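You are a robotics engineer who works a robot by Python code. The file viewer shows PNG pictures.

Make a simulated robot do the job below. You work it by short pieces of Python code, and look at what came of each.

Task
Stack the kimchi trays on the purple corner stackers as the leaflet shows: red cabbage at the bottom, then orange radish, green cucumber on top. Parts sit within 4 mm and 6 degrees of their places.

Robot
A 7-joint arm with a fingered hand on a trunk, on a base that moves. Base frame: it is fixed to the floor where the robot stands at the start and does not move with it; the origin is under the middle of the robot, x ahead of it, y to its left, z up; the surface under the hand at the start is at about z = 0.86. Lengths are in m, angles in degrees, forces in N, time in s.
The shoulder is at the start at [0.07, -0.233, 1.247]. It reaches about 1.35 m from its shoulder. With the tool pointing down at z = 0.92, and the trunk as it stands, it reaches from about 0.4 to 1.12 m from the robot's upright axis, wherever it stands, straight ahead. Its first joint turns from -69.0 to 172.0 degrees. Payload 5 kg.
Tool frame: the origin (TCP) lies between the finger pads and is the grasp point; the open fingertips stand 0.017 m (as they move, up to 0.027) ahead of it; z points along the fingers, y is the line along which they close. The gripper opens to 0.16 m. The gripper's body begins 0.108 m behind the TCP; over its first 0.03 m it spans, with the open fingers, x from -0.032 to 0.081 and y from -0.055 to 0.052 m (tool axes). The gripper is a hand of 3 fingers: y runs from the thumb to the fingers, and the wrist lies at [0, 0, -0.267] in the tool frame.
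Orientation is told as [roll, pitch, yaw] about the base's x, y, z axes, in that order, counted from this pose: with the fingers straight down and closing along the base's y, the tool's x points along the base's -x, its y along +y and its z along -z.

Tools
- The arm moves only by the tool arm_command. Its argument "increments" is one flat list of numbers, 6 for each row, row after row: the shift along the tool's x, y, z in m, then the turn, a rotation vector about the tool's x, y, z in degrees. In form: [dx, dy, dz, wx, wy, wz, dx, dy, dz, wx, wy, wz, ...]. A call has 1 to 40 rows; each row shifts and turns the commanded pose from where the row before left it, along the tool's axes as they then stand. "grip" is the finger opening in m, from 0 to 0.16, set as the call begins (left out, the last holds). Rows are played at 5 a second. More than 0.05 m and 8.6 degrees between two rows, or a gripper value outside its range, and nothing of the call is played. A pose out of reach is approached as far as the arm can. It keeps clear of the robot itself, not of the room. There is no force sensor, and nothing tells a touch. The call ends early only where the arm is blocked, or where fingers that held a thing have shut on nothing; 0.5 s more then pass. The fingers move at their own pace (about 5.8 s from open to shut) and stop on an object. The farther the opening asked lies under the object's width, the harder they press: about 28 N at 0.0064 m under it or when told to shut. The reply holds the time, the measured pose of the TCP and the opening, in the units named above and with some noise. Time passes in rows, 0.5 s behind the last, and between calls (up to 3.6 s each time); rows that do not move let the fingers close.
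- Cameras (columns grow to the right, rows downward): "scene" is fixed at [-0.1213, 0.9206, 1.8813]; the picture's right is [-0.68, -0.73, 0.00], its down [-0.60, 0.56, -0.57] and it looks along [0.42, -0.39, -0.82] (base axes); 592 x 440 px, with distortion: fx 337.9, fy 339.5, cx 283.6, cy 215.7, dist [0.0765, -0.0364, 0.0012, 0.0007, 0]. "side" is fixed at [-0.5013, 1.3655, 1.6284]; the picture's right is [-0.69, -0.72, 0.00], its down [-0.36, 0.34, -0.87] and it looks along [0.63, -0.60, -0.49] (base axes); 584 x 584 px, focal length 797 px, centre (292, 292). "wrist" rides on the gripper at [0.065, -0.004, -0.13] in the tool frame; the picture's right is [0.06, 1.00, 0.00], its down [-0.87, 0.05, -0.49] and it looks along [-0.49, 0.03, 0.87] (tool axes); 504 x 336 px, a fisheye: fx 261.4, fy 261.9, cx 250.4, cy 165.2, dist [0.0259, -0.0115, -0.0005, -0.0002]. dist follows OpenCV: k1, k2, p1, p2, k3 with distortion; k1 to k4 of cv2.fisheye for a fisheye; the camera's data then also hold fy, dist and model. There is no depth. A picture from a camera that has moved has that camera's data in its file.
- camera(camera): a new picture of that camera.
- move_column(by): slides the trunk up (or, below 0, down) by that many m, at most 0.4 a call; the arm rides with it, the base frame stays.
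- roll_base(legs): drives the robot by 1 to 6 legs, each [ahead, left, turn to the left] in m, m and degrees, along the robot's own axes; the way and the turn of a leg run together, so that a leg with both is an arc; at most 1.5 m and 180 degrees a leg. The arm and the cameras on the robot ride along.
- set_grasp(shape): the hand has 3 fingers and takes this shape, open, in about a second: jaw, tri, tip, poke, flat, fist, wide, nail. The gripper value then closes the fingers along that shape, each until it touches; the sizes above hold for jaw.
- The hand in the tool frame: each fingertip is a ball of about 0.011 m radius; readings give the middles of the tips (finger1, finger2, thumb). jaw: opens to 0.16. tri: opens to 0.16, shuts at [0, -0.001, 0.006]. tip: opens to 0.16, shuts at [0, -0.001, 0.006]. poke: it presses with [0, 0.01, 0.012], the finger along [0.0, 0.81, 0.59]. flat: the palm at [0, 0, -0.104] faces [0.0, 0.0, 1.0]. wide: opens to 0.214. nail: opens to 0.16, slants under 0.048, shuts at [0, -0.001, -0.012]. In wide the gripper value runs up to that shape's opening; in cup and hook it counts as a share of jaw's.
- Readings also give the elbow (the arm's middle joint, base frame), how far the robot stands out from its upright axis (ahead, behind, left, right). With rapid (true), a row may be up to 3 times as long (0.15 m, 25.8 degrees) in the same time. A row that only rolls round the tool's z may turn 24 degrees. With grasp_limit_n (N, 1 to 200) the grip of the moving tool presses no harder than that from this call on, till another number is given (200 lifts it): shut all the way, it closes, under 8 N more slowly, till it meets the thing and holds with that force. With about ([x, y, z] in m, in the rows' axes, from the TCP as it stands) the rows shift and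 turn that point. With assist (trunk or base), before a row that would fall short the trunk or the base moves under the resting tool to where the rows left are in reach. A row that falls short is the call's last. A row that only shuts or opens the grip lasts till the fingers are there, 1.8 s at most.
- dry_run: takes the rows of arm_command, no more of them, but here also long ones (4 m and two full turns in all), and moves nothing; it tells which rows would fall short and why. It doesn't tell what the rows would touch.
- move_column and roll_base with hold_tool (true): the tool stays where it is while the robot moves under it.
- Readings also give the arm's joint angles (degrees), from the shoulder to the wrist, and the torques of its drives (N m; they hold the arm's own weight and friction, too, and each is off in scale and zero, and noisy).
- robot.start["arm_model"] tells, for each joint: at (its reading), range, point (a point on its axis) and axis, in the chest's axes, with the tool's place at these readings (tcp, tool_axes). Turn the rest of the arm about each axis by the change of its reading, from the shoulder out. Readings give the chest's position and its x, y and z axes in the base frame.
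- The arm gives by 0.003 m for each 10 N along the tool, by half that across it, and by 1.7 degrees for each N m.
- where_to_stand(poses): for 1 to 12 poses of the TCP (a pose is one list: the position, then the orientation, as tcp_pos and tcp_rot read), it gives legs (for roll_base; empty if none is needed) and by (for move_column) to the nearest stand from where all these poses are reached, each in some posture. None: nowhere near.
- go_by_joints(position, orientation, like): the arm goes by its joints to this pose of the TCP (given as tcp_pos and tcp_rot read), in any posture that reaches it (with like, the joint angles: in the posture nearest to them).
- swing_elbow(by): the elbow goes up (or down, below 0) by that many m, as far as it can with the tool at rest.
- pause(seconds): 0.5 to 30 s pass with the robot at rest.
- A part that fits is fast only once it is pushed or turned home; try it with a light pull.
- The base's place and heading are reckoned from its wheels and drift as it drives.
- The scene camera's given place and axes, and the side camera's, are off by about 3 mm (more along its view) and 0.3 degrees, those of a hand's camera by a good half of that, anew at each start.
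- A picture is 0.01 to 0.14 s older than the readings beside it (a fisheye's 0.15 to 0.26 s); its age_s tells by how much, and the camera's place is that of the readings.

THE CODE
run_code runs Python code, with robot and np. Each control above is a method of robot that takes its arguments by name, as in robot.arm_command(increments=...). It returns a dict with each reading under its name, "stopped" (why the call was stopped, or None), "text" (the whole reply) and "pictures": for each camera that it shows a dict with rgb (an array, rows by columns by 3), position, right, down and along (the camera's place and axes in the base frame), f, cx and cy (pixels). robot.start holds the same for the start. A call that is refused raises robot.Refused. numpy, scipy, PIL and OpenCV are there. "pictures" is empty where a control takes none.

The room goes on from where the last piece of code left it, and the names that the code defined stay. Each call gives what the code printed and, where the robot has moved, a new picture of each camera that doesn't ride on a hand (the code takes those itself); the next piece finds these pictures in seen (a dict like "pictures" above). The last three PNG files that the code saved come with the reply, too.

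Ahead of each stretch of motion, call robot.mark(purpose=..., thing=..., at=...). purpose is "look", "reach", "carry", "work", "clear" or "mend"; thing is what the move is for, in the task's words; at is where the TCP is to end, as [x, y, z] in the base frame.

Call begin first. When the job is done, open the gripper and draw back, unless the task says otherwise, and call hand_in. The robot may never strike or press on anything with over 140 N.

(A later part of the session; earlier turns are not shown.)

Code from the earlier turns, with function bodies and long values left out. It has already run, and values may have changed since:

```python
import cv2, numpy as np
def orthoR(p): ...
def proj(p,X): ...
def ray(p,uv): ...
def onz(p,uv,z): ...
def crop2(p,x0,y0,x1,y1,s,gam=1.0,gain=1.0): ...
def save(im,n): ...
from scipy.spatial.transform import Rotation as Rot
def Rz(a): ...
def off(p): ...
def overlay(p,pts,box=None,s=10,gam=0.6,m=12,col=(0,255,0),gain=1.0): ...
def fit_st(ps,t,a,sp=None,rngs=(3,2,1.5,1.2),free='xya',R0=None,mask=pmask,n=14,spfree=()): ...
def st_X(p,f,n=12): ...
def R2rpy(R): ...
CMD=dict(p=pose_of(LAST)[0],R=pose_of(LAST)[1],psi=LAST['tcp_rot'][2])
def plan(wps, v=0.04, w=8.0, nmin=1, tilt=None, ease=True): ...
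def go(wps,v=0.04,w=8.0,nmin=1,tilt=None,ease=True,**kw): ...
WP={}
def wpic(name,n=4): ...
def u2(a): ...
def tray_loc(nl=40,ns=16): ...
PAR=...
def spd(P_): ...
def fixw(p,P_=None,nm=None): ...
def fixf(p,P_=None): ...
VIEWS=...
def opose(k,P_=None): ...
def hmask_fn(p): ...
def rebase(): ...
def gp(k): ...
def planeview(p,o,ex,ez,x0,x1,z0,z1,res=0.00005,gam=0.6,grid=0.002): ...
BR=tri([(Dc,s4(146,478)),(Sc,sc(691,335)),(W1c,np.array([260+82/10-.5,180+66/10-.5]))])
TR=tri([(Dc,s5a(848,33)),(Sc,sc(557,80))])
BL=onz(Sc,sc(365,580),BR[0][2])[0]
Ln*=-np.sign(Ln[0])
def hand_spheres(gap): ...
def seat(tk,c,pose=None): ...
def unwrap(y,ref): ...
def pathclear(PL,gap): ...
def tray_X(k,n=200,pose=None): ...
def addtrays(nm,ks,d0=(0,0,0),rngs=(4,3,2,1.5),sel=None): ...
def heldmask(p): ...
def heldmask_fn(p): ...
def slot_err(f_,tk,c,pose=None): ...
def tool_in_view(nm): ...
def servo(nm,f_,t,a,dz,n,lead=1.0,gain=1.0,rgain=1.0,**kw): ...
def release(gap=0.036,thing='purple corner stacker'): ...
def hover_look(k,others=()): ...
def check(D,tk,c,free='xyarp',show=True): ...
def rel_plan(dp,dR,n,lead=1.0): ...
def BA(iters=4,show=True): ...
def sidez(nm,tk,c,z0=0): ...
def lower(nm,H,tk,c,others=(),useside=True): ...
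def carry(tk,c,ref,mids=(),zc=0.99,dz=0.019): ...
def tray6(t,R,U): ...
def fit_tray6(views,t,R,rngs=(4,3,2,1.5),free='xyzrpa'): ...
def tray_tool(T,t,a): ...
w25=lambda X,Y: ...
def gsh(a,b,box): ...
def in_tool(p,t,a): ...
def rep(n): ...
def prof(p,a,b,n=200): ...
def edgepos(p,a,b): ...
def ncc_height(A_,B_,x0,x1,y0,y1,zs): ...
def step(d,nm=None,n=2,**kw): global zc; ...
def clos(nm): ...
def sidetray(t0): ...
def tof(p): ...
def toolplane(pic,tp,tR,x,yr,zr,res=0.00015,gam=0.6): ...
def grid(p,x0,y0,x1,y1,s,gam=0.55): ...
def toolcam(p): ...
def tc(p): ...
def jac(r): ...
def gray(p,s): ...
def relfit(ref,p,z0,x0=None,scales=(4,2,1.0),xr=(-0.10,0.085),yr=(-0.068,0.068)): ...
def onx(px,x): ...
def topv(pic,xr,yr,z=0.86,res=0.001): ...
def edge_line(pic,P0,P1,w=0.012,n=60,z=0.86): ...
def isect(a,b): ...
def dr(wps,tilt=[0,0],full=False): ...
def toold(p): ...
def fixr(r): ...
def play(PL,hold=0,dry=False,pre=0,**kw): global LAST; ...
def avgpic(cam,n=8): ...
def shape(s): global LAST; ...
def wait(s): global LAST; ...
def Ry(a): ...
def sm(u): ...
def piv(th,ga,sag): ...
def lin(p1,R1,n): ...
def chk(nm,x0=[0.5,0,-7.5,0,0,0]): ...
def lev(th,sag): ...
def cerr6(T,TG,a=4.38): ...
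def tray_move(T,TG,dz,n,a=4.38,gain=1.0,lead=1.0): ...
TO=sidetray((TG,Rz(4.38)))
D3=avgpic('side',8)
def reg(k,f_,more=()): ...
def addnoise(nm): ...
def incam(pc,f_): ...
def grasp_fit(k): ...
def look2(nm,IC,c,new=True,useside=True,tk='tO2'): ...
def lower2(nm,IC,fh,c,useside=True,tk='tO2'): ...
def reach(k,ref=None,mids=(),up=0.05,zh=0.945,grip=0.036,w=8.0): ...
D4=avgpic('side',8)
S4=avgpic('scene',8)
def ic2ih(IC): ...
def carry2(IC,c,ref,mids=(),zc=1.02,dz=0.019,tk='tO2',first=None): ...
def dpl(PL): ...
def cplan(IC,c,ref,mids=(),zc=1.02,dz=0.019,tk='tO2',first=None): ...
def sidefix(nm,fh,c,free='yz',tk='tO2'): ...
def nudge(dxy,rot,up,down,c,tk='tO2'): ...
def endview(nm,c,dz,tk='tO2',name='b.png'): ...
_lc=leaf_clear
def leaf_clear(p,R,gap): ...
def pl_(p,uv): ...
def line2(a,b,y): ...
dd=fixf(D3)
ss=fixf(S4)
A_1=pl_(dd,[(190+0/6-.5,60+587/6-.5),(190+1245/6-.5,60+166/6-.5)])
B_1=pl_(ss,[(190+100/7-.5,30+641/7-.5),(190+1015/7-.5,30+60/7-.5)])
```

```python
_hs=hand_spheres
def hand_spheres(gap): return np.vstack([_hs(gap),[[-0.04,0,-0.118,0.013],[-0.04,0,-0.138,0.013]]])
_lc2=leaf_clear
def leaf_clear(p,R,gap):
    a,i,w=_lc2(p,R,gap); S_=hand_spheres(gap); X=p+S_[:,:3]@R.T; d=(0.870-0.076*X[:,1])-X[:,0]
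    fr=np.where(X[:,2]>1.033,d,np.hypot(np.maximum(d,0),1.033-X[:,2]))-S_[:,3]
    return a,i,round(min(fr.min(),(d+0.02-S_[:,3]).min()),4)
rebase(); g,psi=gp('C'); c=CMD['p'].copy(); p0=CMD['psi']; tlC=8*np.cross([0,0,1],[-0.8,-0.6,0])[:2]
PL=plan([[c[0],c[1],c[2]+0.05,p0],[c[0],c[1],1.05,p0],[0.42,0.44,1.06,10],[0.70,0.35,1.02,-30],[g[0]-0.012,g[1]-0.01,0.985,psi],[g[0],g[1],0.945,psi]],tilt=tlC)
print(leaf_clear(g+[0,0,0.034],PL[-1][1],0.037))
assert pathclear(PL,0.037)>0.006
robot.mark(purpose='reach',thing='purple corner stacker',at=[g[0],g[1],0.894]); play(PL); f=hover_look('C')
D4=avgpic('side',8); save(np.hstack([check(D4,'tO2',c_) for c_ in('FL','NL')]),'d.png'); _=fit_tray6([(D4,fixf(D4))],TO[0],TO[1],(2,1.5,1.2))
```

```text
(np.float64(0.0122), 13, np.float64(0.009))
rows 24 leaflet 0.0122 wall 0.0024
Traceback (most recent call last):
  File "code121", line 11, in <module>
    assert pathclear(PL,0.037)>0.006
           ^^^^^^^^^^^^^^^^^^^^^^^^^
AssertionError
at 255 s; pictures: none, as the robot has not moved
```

```python
tlC=10*np.cross([0,0,1],[-0.8,-0.6,0])[:2]
PL=plan([[c[0],c[1],c[2]+0.05,p0],[c[0],c[1],1.05,p0],[0.42,0.44,1.06,10],[0.69,0.35,1.01,-30],[g[0]-0.02,g[1]-0.012,0.97,psi],[g[0]-0.007,g[1]-0.003,0.938,psi]],tilt=tlC)
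print(leaf_clear(g+[0,0,0.034],PL[-1][1],0.037),leaf_clear(g+[0,0,0.06],PL[-1][1],0.037))
assert pathclear(PL,0.037)>0.006
robot.mark(purpose='reach',thing='purple corner stacker',at=[g[0],g[1],0.894]); play(PL); f=hover_look('C')
D4=avgpic('side',8); save(np.hstack([check(D4,'tO2',c_) for c_ in('FL','NL')]),'d.png'); _=fit_tray6([(D4,fixf(D4))],TO[0],TO[1],(2,1.5,1.2))
```

```text
(np.float64(0.0133), 13, np.float64(0.0108)) (np.float64(0.0133), 13, np.float64(0.0108))
rows 24 leaflet 0.0157 wall 0.0151
t 260.9 stop None pos [0.7808, 0.3924, 0.9414] rot [9.2, -3.3, -32.84] gap 0.0369 
  err mm [-0.5  3.1  3.4] q [89.2, 44.9, -111.1, 70.5, -59.6, 4.1, 81.7] 
  tq [66.15, -3.89, 14.31, 1.01, 1.06, -0.49, -0.39] tips [[0.0152, 0.0292, 0.0057], [-0.0155, 0.0289, 0.0062], [0.0003, -0.0298, 0.0046]] chest [-0.2547, 0.4832, 1.4667]
C seen [0.7998 0.4101 0.8605] 57.1 d mm [0.1 0.2 0. ] rms 0.46 162
FL slot err mm (corner, legx end, legy end; seat axes) [[1.4, 0.1, -0.0], [1.4, 0.7, -0.2], [0.8, 0.1, -0.2]] rot [-0.17  0.2   0.86] rms 0.3
NL slot err mm (corner, legx end, legy end; seat axes) [[1.5, 0.7, -0.0], [1.5, 1.8, -0.1], [0.4, 0.7, -0.3]] rot [-0.32  0.1   1.56] rms 0.23
tray [365.5 615.9 910. ] [0.03 0.04 4.28] n [234] rms 0.15
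at 261 s; pictures: scene, side, a.png, d.png
```

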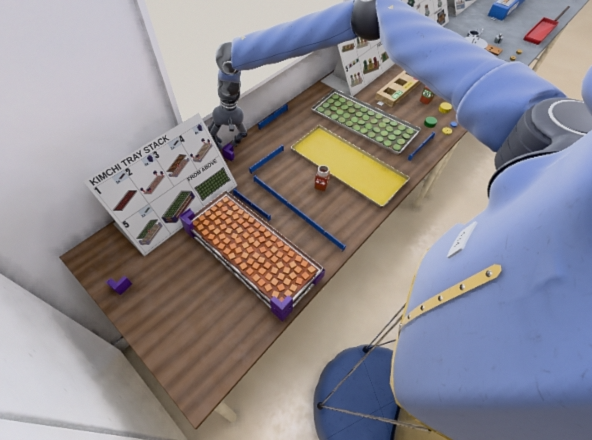

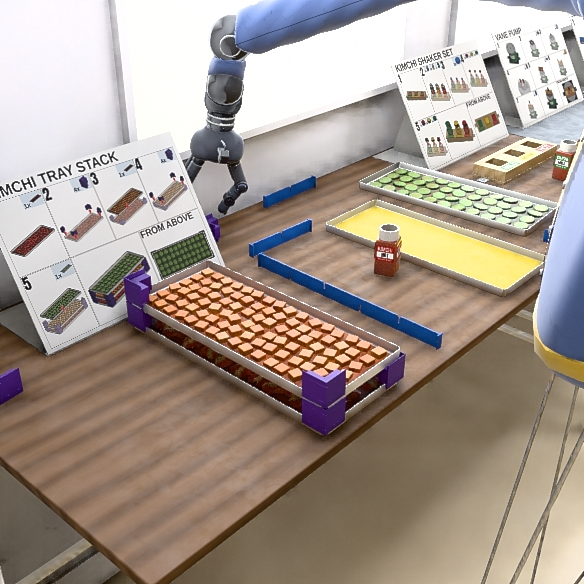

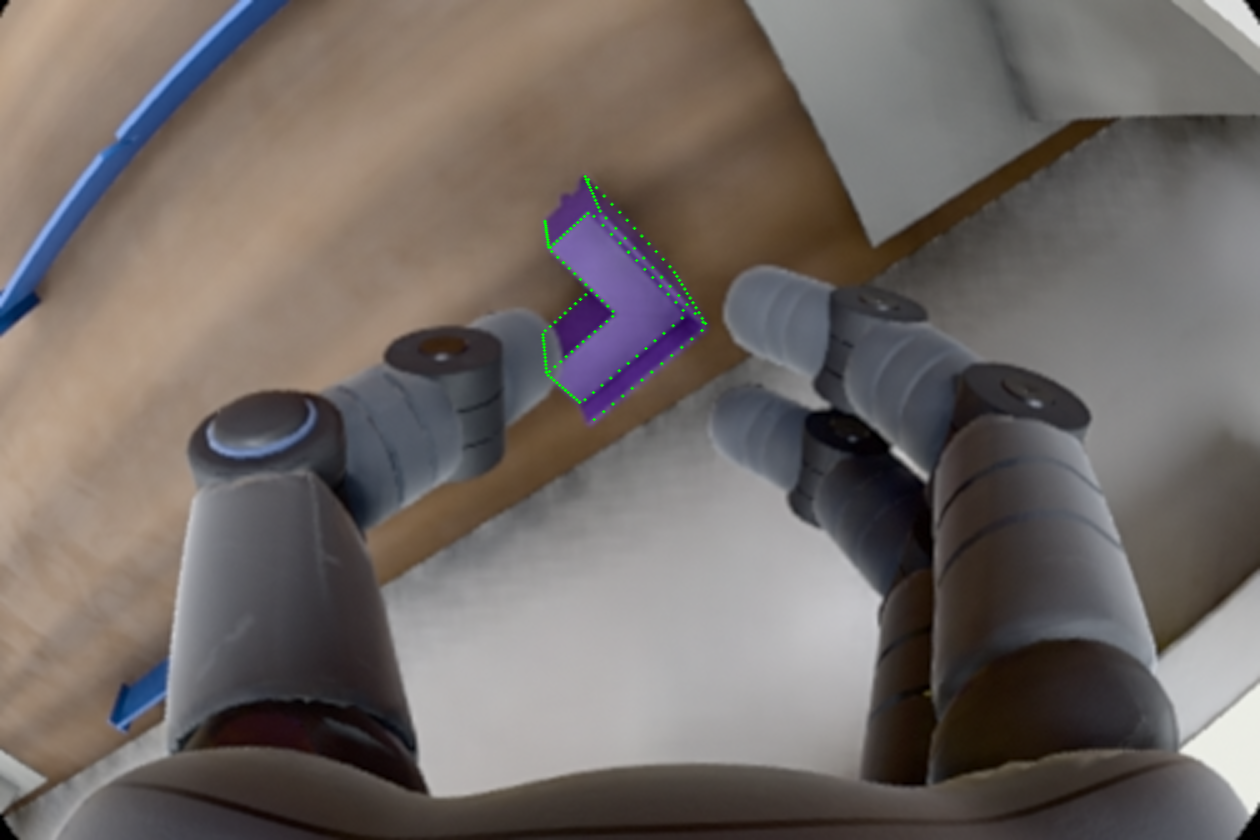

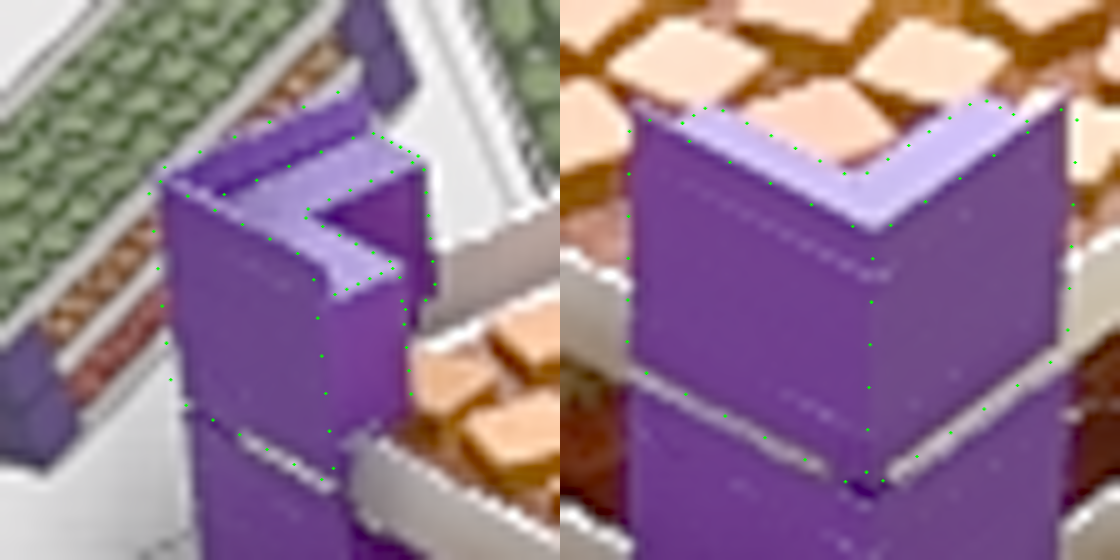

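```python
reg('C',f); tp,tR=tool_in_view('C_h'); rebase(); g,psi=gp('C'); psi=unwrap(psi,CMD['psi']); g=g+0.7*(CMD['p']-tp)-0.001*u2(37)
go([[g[0],g[1],0.925,psi],[g[0],g[1],g[2]+0.034,psi]],v=0.016,tilt=tlC)
p=wpic('C_g0',3); ff=fit_st([fixw(p)],opose('C')[0],opose('C')[1],spd(PAR),(6,5,4,3,2,1.5),free='xyza',mask=hmask_fn(p)); ic0=incam(fixw(p),ff); ih=ic2ih(ic0); cc=ih[0]+ih[1]@[0,0,0.03]; print('corner in tool',cc*1e3,ff['rms'])
assert abs(cc[0])<0.0045
play([],hold=3,grip=0.0,grasp_limit_n=15); pg=wpic('C_g'); IC,IH,fg=grasp_fit('C')
save(np.hstack([overlay(fixw(p),st_X(p,ff),box=(170,50,330,230),s=4.5,gam=0.7),overlay(fixw(pg),st_X(pg,fg),box=(170,50,330,230),s=4.5,gam=0.7)]),'a.png')
rebase(); s=CMD['p']; p0=CMD['psi']; first=[[s[0]-0.004,s[1]-0.003,s[2]+0.035,p0],[s[0]-0.04,s[1]-0.04,0.99,p0]]
for mids in([[0.55,0.33,1.05,10],[0.3,0.45,1.05,100]],[[0.55,0.33,1.04,10],[0.3,0.48,1.03,100]]):
    for dz in(0.019,-0.004): PL=cplan(IC,'NR',139,mids,dz=dz,first=first); print(dpl(PL),pathclear(PL,0.016))
```

```text
..._h': 0.14, 'NL2_h2': 0.12, 'NL2_h3': 0.1, 'NL2_h4': 0.13, 'C_h': 0.42}
C [799.76 409.95  57.13   0.  ] +- [0.47 0.45 0.3  0.01]
n_C_h [ 0.08 -0.22 -0.4  -0.    0.01  0.  ] +- [0.64 0.59 0.68 0.11 0.11 0.14]
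t 262.4 stop None pos [0.7882, 0.3923, 0.8937] rot [9.5, -3.8, -33.44] gap 0.0369 
  err mm [ 0.7  0.4 -1.1] q [85.3, 43.4, -110.6, 66.8, -56.5, 3.5, 80.4] 
  tq [68.11, -1.11, 13.73, 1.26, 1.07, -0.65, -0.31] tips [[0.0152, 0.0292, 0.0057], [-0.0155, 0.0289, 0.0062], [0.0003, -0.0298, 0.0046]] chest [-0.2546, 0.4833, 1.4667]
corner in tool [ 2.1905 21.5741  8.0598] 0.38594438726324076
t 264.5 stop None pos [0.7881, 0.3923, 0.8937] rot [9.5, -3.8, -33.44] gap 0.0161 
  err mm [ 0.6  0.4 -1.1] q [85.3, 43.4, -110.6, 66.8, -56.4, 3.5, 80.4] 
  tq [67.16, -1.52, 13.53, 1.07, 1.1, -0.68, -0.31] tips [[0.0152, 0.0175, 0.0056], [-0.0143, 0.018, 0.0058], [-0.0005, -0.0179, 0.0043]] chest [-0.2545, 0.4833, 1.4666]
grasp fit [ 1.7 16.7 33.9] [ 0.38 -1.09  0.68] z 0.863 rms 0.42
rows 28 leaflet 0.0187 wall 0.0158
28 every row is in reach 0.0158
rows 28 leaflet 0.0187 wall 0.0158
28 every row is in reach 0.0158
rows 27 leaflet 0.0187 wall 0.0159
27 every row is in reach 0.0159
rows 28 leaflet 0.0187 wall 0.0158
28 every row is in reach 0.0158
at 265 s; pictures: scene, side, a.png
```

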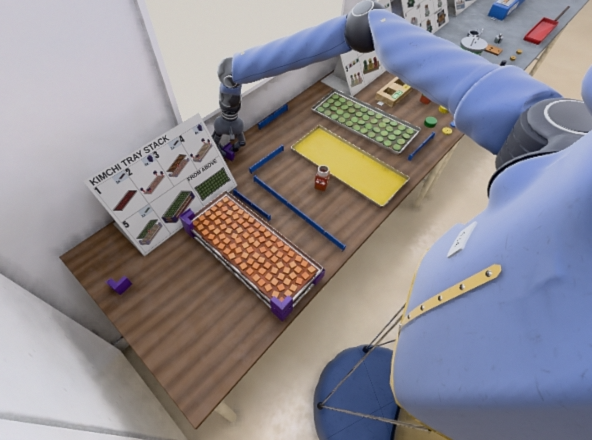

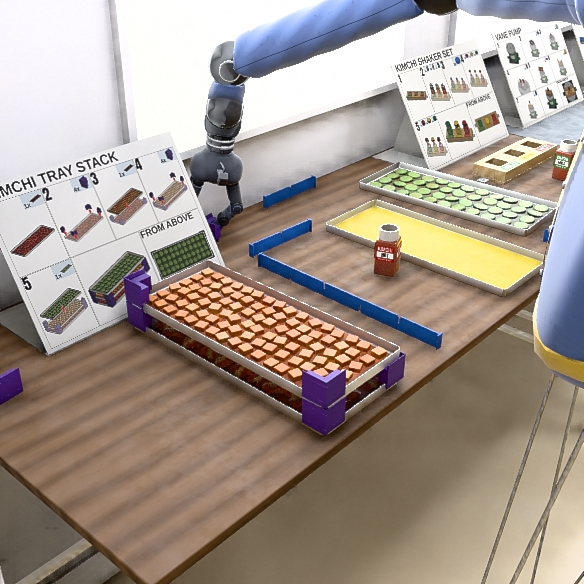

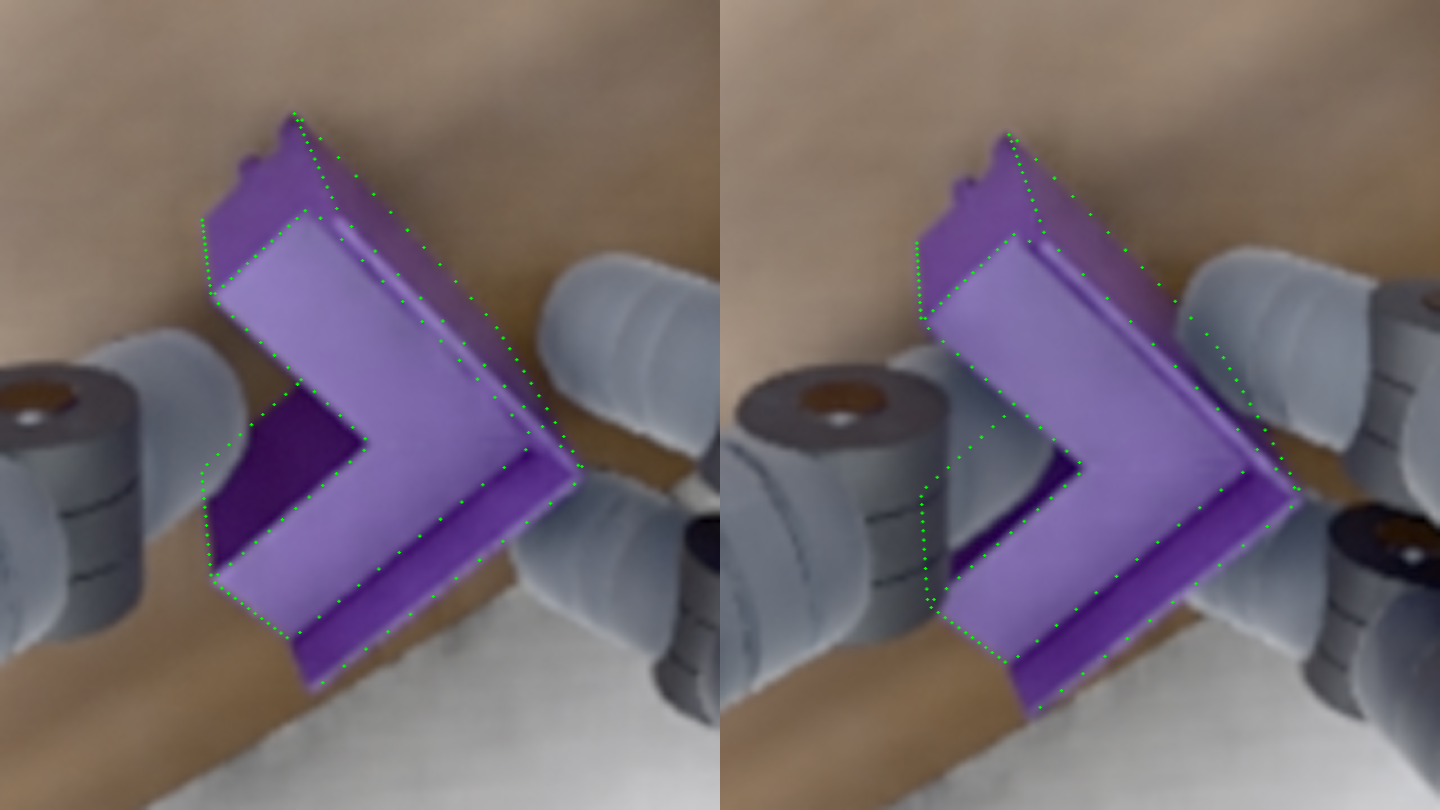

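```python
pcg=fixw(pg); C=orthoR(pcg); t0_=pcg['position']+C.T@ic0[0]; print(ff['t'],t0_)
fg2=fit_st([pcg],np.r_[fg['t'][:2],t0_[2]],0,spd(PAR),(3,2,1.5,1.5),free='xya',R0=C.T@ic0[1],mask=heldmask_fn(pg),n=20); print(fg2['t'],fg2['rms'])
fg3=fit_st([pcg],fg2['t'],0,spd(PAR),(1.5,1.2),free='xyrpa',R0=fg2['R'],mask=heldmask_fn(pg),n=20); print(fg3['t'],fg3['rms'],Rot.from_matrix(fg3['R']@fg2['R'].T).as_rotvec(degrees=True))
IC=incam(pcg,fg2)
def look3(nm,IC,c,new=True,tk='tO2'):
    p=wpic(nm,6) if new else WP[nm]; heldmask(p); addtrays(nm,[tk],(0,0,0),(5,3,2,1.5)); BA(3,['n_'+nm,tk])
    if new: p['side']=avgpic('side',4)
    Dn=p['side']; pc=fixw(p,None,nm); C=orthoR(pc)
    f_=dict(t=pc['position']+C.T@IC[0],R=C.T@IC[1],sp=spd(PAR),rms=0); slot_err(f_,tk,c)
    X=np.vstack([st_X(p,f_),tray_X(tk,100)]); cu=proj(fixf(Dn),f_['t']+f_['R']@[.015,.015,.012])[0].astype(int)
    save(np.hstack([overlay(pc,X,box=(110,20,370,250),s=3.6,gam=0.7),overlay(fixf(Dn),np.vstack([st_X(Dn,f_,5),tray_X(tk,50)]),box=(cu[0]-30,cu[1]-34,cu[0]+30,cu[1]+35),s=12,gam=0.7)]),'a.png')
    return f_
carry2(IC,'NR',139,mids=[[0.55,0.33,1.04,10],[0.3,0.48,1.035,100]],first=first)
fh=look3('NR2_h',IC,'NR'); f2=sidefix('NR2_h',fh,'NR',free='xz')
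```

```text
[0.7991 0.412  0.8603] [0.799  0.412  0.8603]
[0.8009 0.4104 0.8603] 0.47673240726917926
[0.8018 0.4104 0.8603] 0.4155235461190016 [ 0.1377 -1.3879  0.2392]
[0.158  0.5136 0.9542] [-4.5564  9.282 ] 137.77958725590315
rot miss [-0.03 -0.01 -0.32]
rows 28 leaflet 0.0189 wall 0.016
t 270.5 stop None pos [0.1581, 0.51, 0.9734] rot [9.9, -4.1, 137.76] gap 0.0151 
  err mm [ 0.1 -3.6  0.2] q [93.3, 33.0, -117.6, 138.1, -69.0, -6.5, -15.4] 
  tq [51.73, -4.22, 11.7, 6.55, 0.67, -0.14, -0.26] tips [[0.0152, 0.0175, 0.0056], [-0.0139, 0.0167, 0.0064], [-0.0005, -0.0179, 0.0043]] chest [-0.2579, 0.4858, 1.4656]
NR2_h tO2 [0.3667 0.611  4.3475] d [ 0.2618 -3.5224 -0.0313] 19 0.05
...2_h2': 0.12, 'NL2_h3': 0.1, 'NL2_h4': 0.13, 'C_h': 0.42, 'NR2_h': 0.1}
tO2 [366.55 614.24   4.39  48.44] +- [0.52 0.45 0.05 0.27]
n_NR2_h [-0.22  2.82  0.14  0.05  0.    0.  ] +- [1.5  0.64 0.9  0.12 0.12 0.13]
NR slot err mm (corner, legx end, legy end; seat axes) [[-1.6, 0.3, 20.5], [-1.6, 0.3, 20.2], [-1.6, 0.3, 20.5]] rot [-0.    0.42 -0.06] rms 0
side fix mm [0.3 0.  4.1] 119
NR slot err mm (corner, legx end, legy end; seat axes) [[-1.3, 0.3, 24.6], [-1.3, 0.2, 24.3], [-1.3, 0.3, 24.6]] rot [-0.    0.42 -0.06] rms 0.25
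at 271 s; pictures: scene, side, a.png, d.png
```

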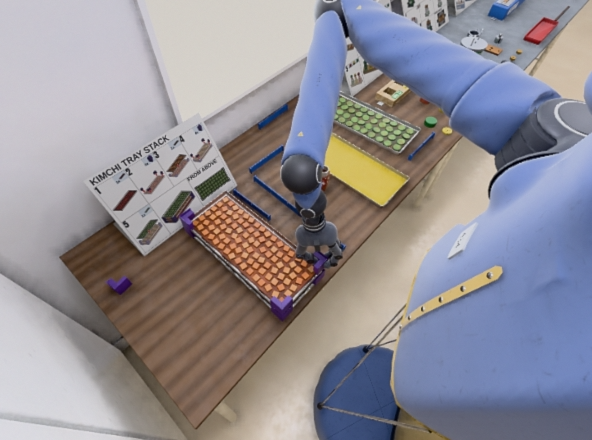

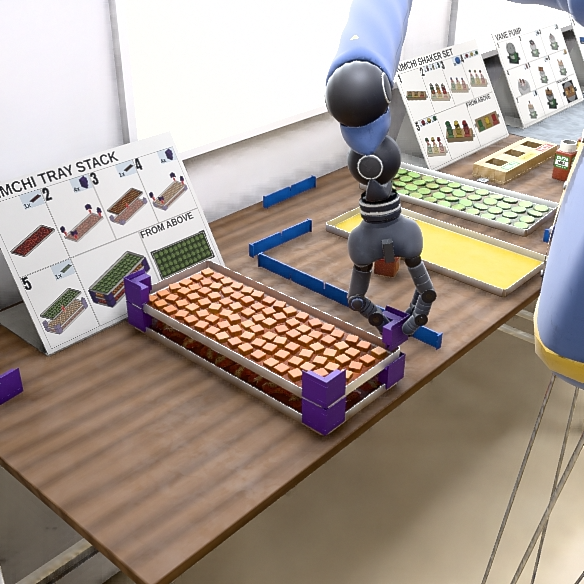

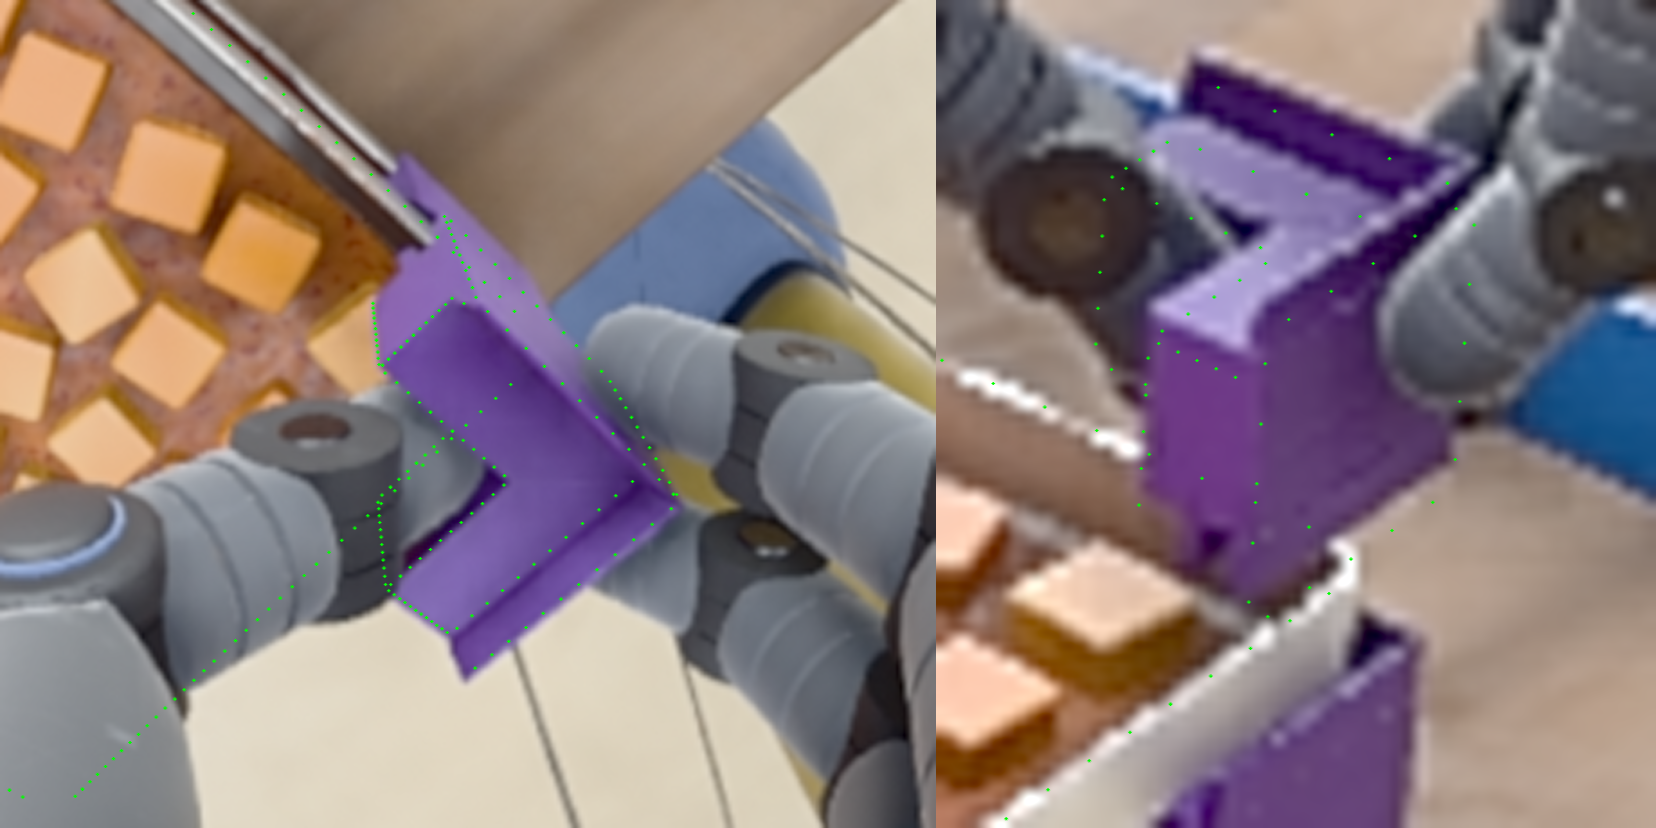

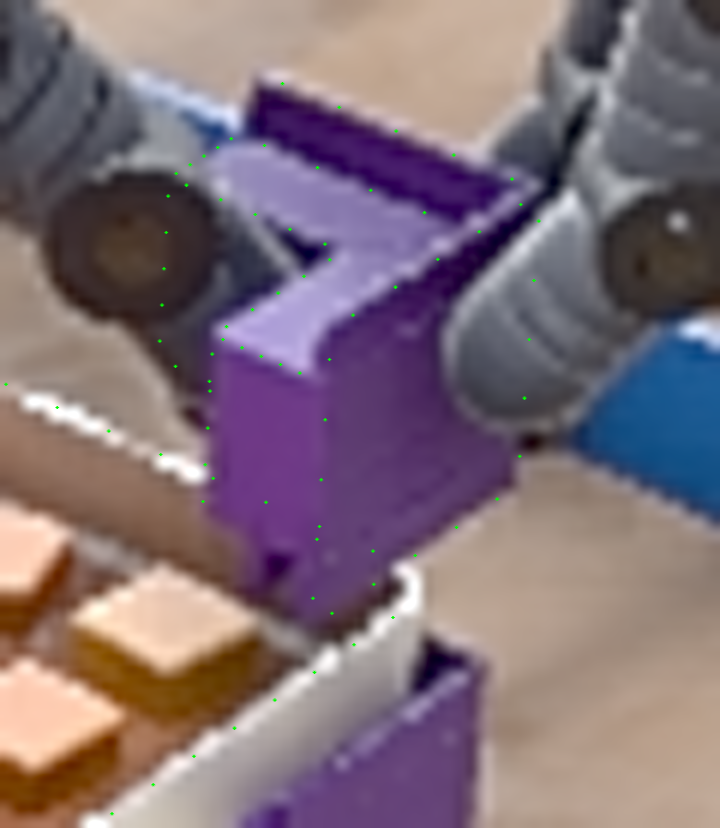

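```python
p=WP['NR2_h']; pc0=fixw(p)
t,a=opose('tO2'); U=tray_loc(200,80)[0]; Xb=tray6(t,Rz(a),U*[1.0035,1.008])-[0,0,0.0195]
im=overlay(pc0,tray_X('tO2',200),box=(150,20,250,110),s=10,gam=0.9)
for X,col in((Xb,(255,0,0)),(tray_X('tR',200),(0,0,255))):
    for u,v in proj(pc0,X)-off(pc0):
        if 0<u<504 and 0<v<336: cv2.circle(im,(int((u-150+.5)*10),int((v-20+.5)*10)),2,col,-1)
save(im,'a.png'); print((pc0['position']-t)@Rz(a))
f4=fit_st([fixf(p['side'])],np.r_[fh['t'][:2],seat('tO2','NR')[0][2]+0.0205]+[0.003,-0.003,0],0,spd(PAR),(2.5,2,1.5,1.2),free='xy',R0=fh['R'],mask=heldmask_fn(p),n=20); slot_err(f4,'tO2','NR')
S=avgpic('scene',8); f5=fit_st([fixf(p['side']),fixf(S)],f4['t'],0,spd(PAR),(2,1.5,1.2),free='xyz',R0=fh['R'],mask=heldmask_fn(p),n=20); slot_err(f5,'tO2','NR')
save(overlay(pc0,tray_X('tO2',60),box=(0,0,504,336),s=2.6,gam=0.8),'b.png')
```

```text
[-0.145  -0.1204  0.1903]
NR slot err mm (corner, legx end, legy end; seat axes) [[2.4, -5.4, 20.5], [2.4, -5.4, 20.2], [2.4, -5.4, 20.5]] rot [-0.    0.42 -0.06] rms 0.26
NR slot err mm (corner, legx end, legy end; seat axes) [[0.1, -1.9, 23.0], [0.1, -1.9, 22.7], [0.2, -1.9, 23.0]] rot [-0.    0.42 -0.06] rms 0.34
at 271 s; pictures: a.png, b.png
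```

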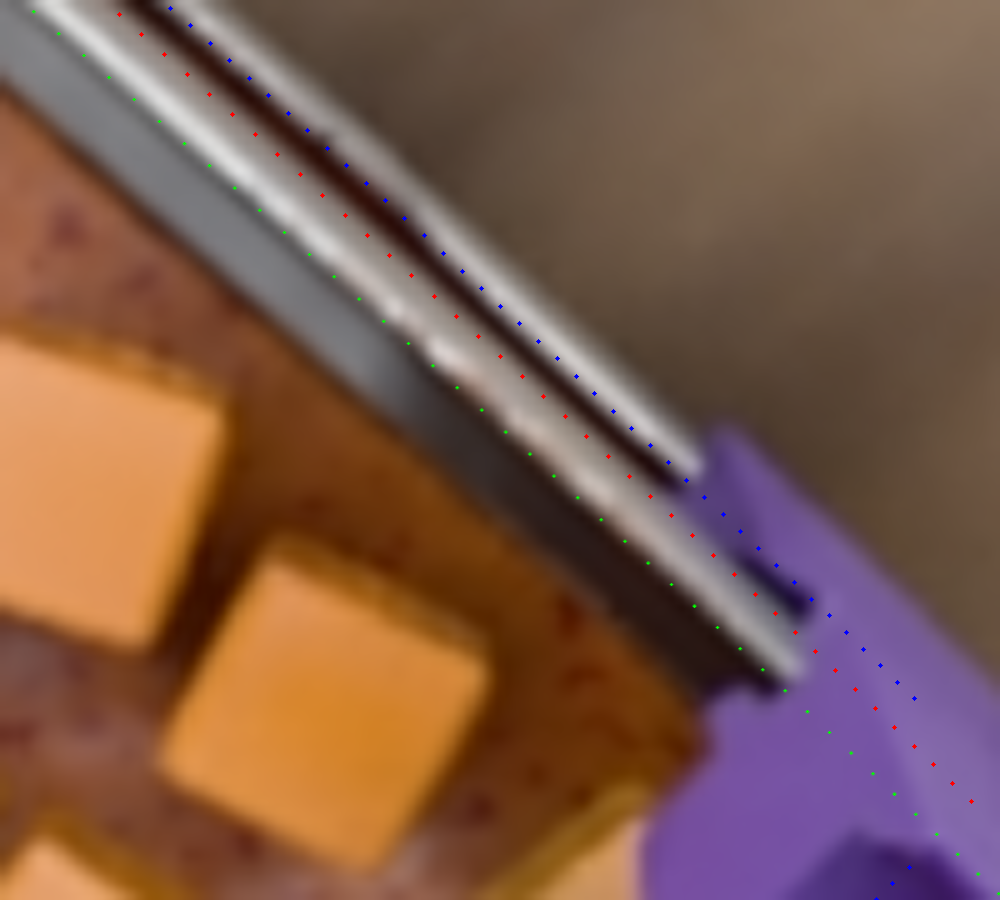

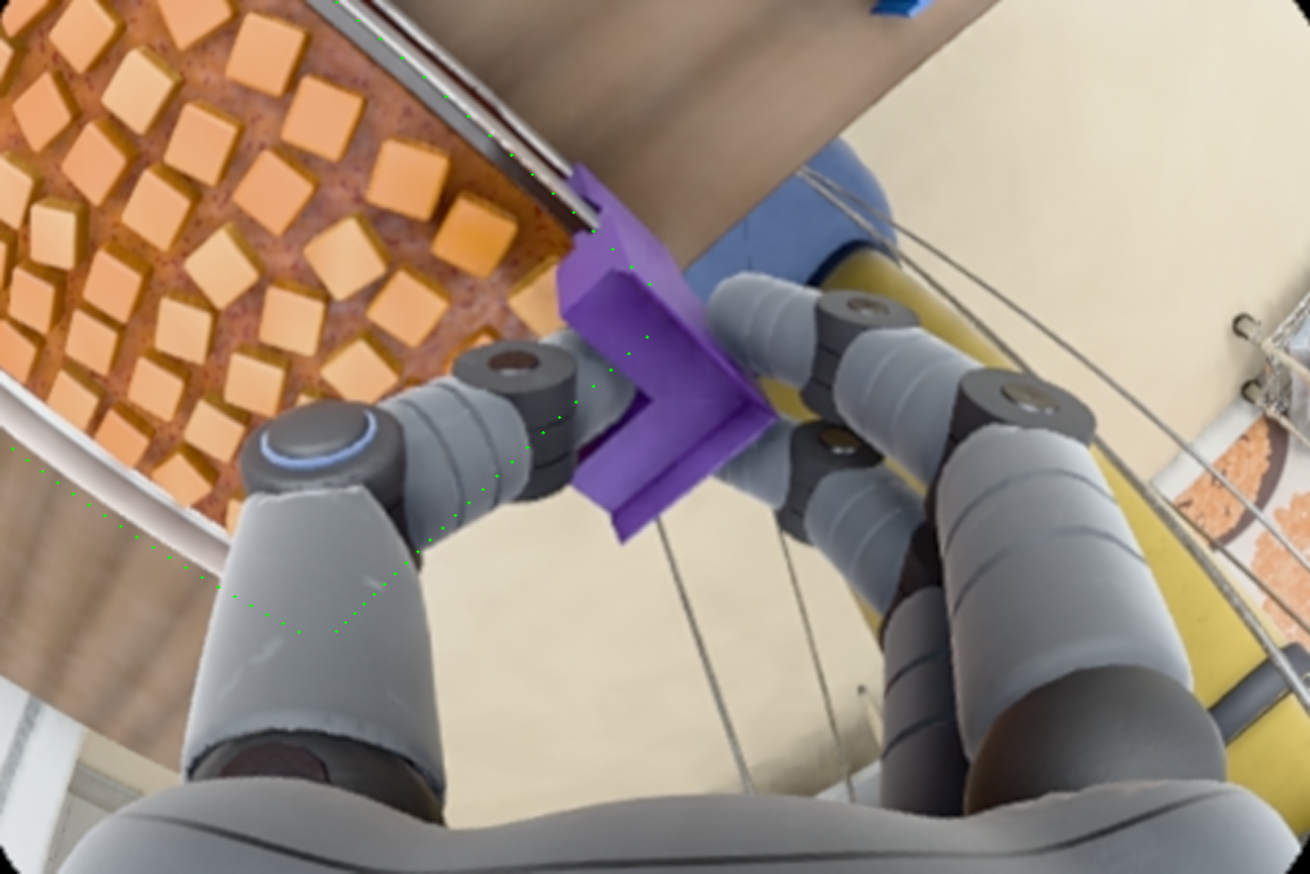

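```python
del VIEWS['NR2_h']; PAR['n_NR2_h'][:]=0; PAR['tO2'][:]=[366.5,614.55,4.38,48.46]
f5['t']=f5['t']+[0.0001,-0.0002,-0.0002]
servo('NR2_h',f5,*seat('tO2','NR'),0.0118,3,lead=0.8,gain=0.95,rgain=0.0)
def look4(nm,IC,c,dz,tk='tO2',new=True):
    p=wpic(nm,8) if new else WP[nm]; heldmask(p); addnoise(nm)
    if new: p['side']=avgpic('side',6); p['scene']=avgpic('scene',8)
    pc=fixw(p); C=orthoR(pc); f_=dict(t=pc['position']+C.T@IC[0],R=C.T@IC[1],sp=spd(PAR),rms=0); slot_err(f_,tk,c)
    t,a=seat(tk,c); R=Rz(a-225)
    f5=fit_st([fixf(p['side']),fixf(p['scene'])],t+[0,0,dz],0,spd(PAR),(2.5,2,1.5,1.2),free='xyz',R0=f_['R'],mask=heldmask_fn(p),n=20); slot_err(f5,tk,c)
    ev=planeview(pc,f_['t']+f_['R'][:,0]*0.0458,f_['R'][:,1],f_['R'][:,2],-0.006,0.022,-0.016,0.0254)
    cu=proj(fixf(p['side']),f5['t']+f5['R']@[.015,.015,.012])[0].astype(int)
    b=overlay(fixf(p['side']),np.vstack([st_X(p['side'],f5,5),tray_X(tk,50)]),box=(cu[0]-30,cu[1]-34,cu[0]+30,cu[1]+35),s=12,gam=0.7)
    save(np.hstack([ev[:828],b[:ev.shape[0]]]),'d.png'); save(overlay(pc,np.vstack([st_X(p,f_),tray_X(tk,60)]),box=(0,0,400,300),s=3,gam=0.8),'a.png'); return f_,f5
fh,f5=look4('NR2_h2',IC,'NR',0.012)
```

```text
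servo mm [ -0.4   2.3 -10.9] deg [0. 0. 0.]
t 271.9 stop None pos [0.1576, 0.5111, 0.9628] rot [9.8, -4.1, 137.66] gap 0.0151 
  err mm [-0.1 -1.2  0.3] q [92.2, 32.8, -118.0, 137.3, -68.7, -7.6, -16.0] 
  tq [50.7, -3.84, 11.34, 6.45, 0.64, -0.16, -0.33] tips [[0.0152, 0.0175, 0.0056], [-0.0139, 0.0167, 0.0064], [-0.0005, -0.0179, 0.0043]] chest [-0.2581, 0.4862, 1.4655]
NR slot err mm (corner, legx end, legy end; seat axes) [[-1.1, -2.9, 9.1], [-1.1, -2.9, 8.9], [-1.1, -2.9, 9.1]] rot [0.01 0.33 0.02] rms 0
NR slot err mm (corner, legx end, legy end; seat axes) [[1.0, -1.3, 11.7], [1.0, -1.3, 11.5], [1.0, -1.3, 11.7]] rot [0.01 0.33 0.02] rms 0.3
at 272 s; pictures: scene, side, d.png, a.png
```

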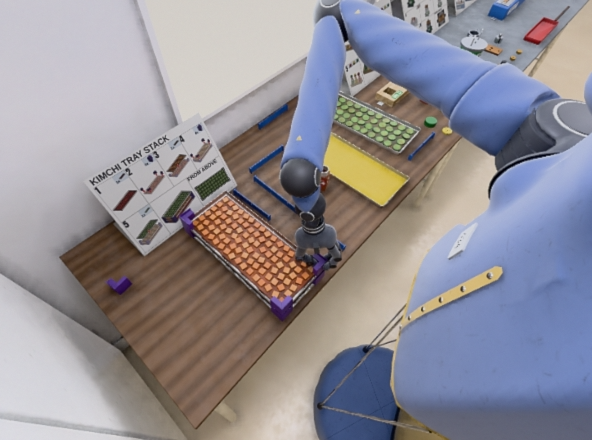

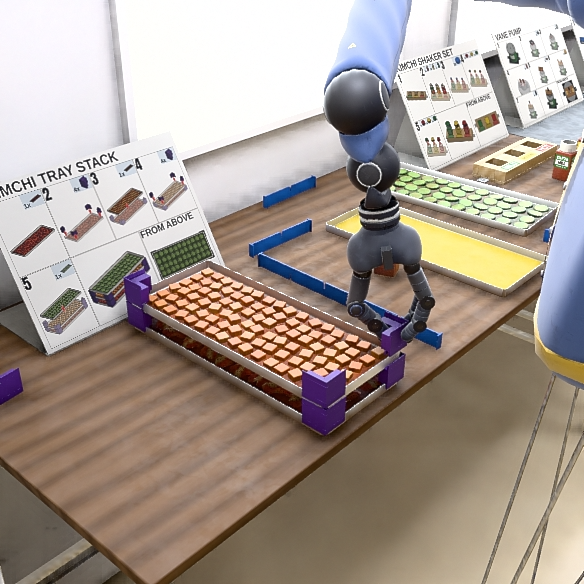

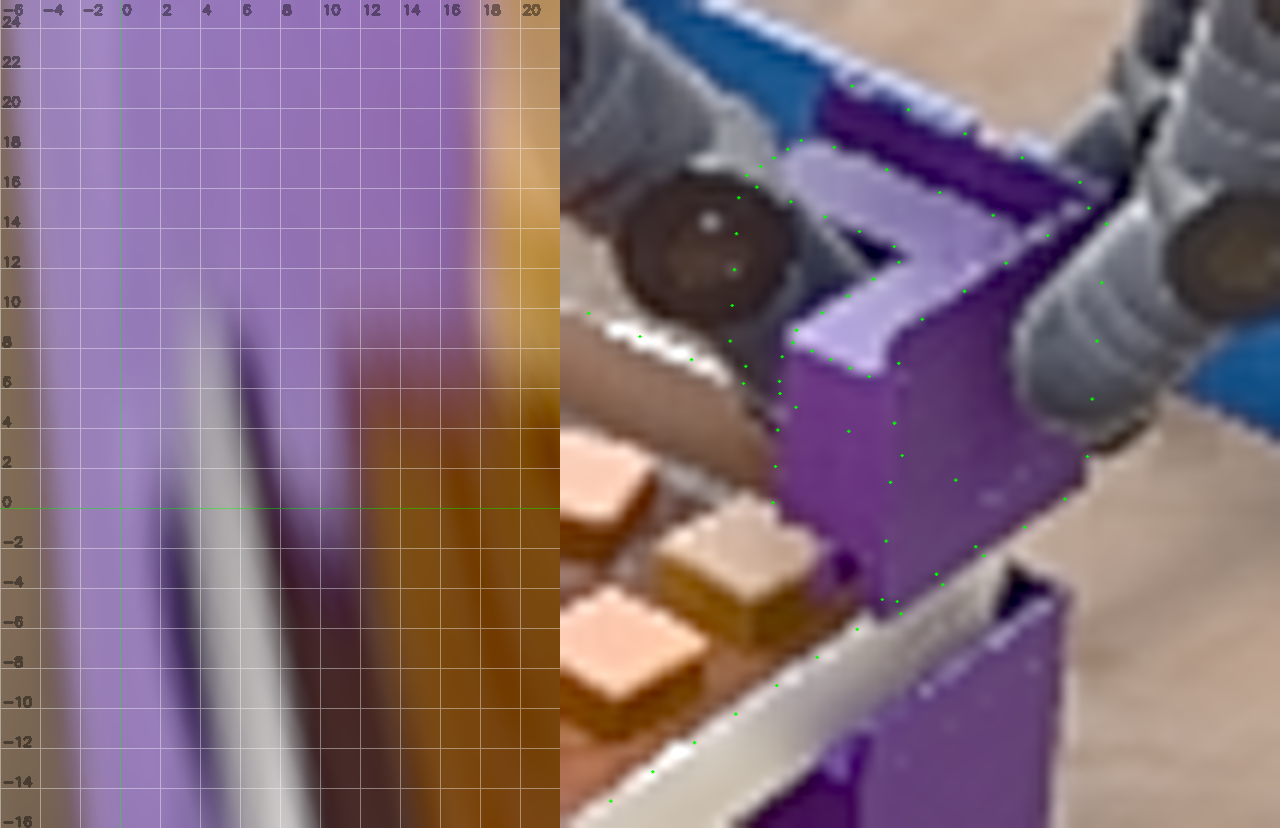

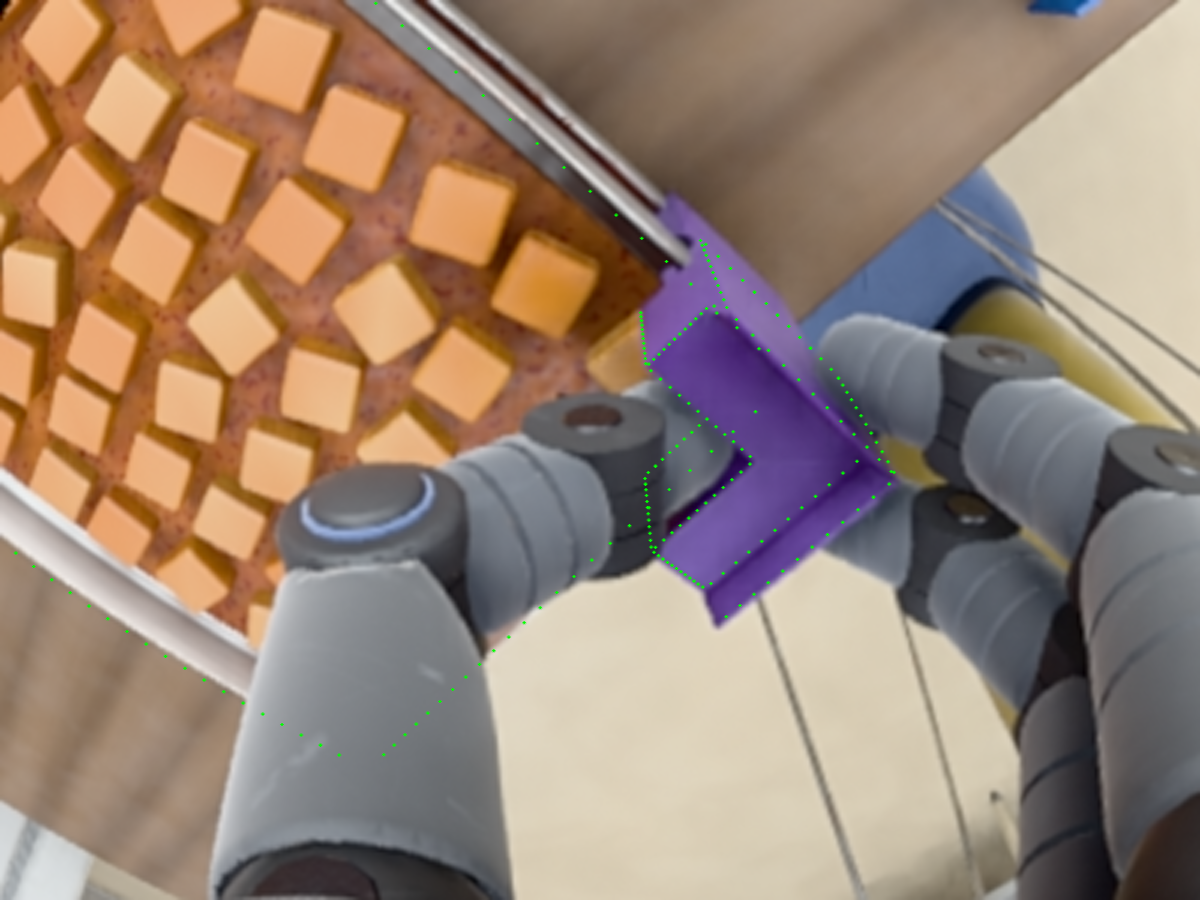

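```python
play(rel_plan(np.array([-0.0007,0.001,-0.0133]),np.eye(3),5,0.4))
fh,f5=look4('NR2_h3',IC,'NR',0.0)
```

```text
t 273.0 stop None pos [0.158, 0.5136, 0.9571] rot [9.9, -4.1, 137.66] gap 0.0171 
  err mm [1.1 1.5 7.6] q [91.5, 32.6, -118.1, 136.7, -68.6, -8.1, -16.5] 
  tq [41.08, -3.36, 6.64, 4.24, 0.22, -1.1, -0.41] tips [[0.0152, 0.0175, 0.0056], [-0.0154, 0.0191, 0.0063], [0.0, -0.017, 0.0026]] chest [-0.2585, 0.4851, 1.4672]
NR slot err mm (corner, legx end, legy end; seat axes) [[-1.0, 0.4, 3.3], [-1.0, 0.4, 3.1], [-0.9, 0.4, 3.3]] rot [-0.06  0.29 -0.12] rms 0
NR slot err mm (corner, legx end, legy end; seat axes) [[3.2, -5.0, -5.3], [3.2, -5.0, -5.5], [3.3, -5.0, -5.3]] rot [-0.06  0.29 -0.12] rms 0.41
at 273 s; pictures: scene, side, d.png, a.png
```

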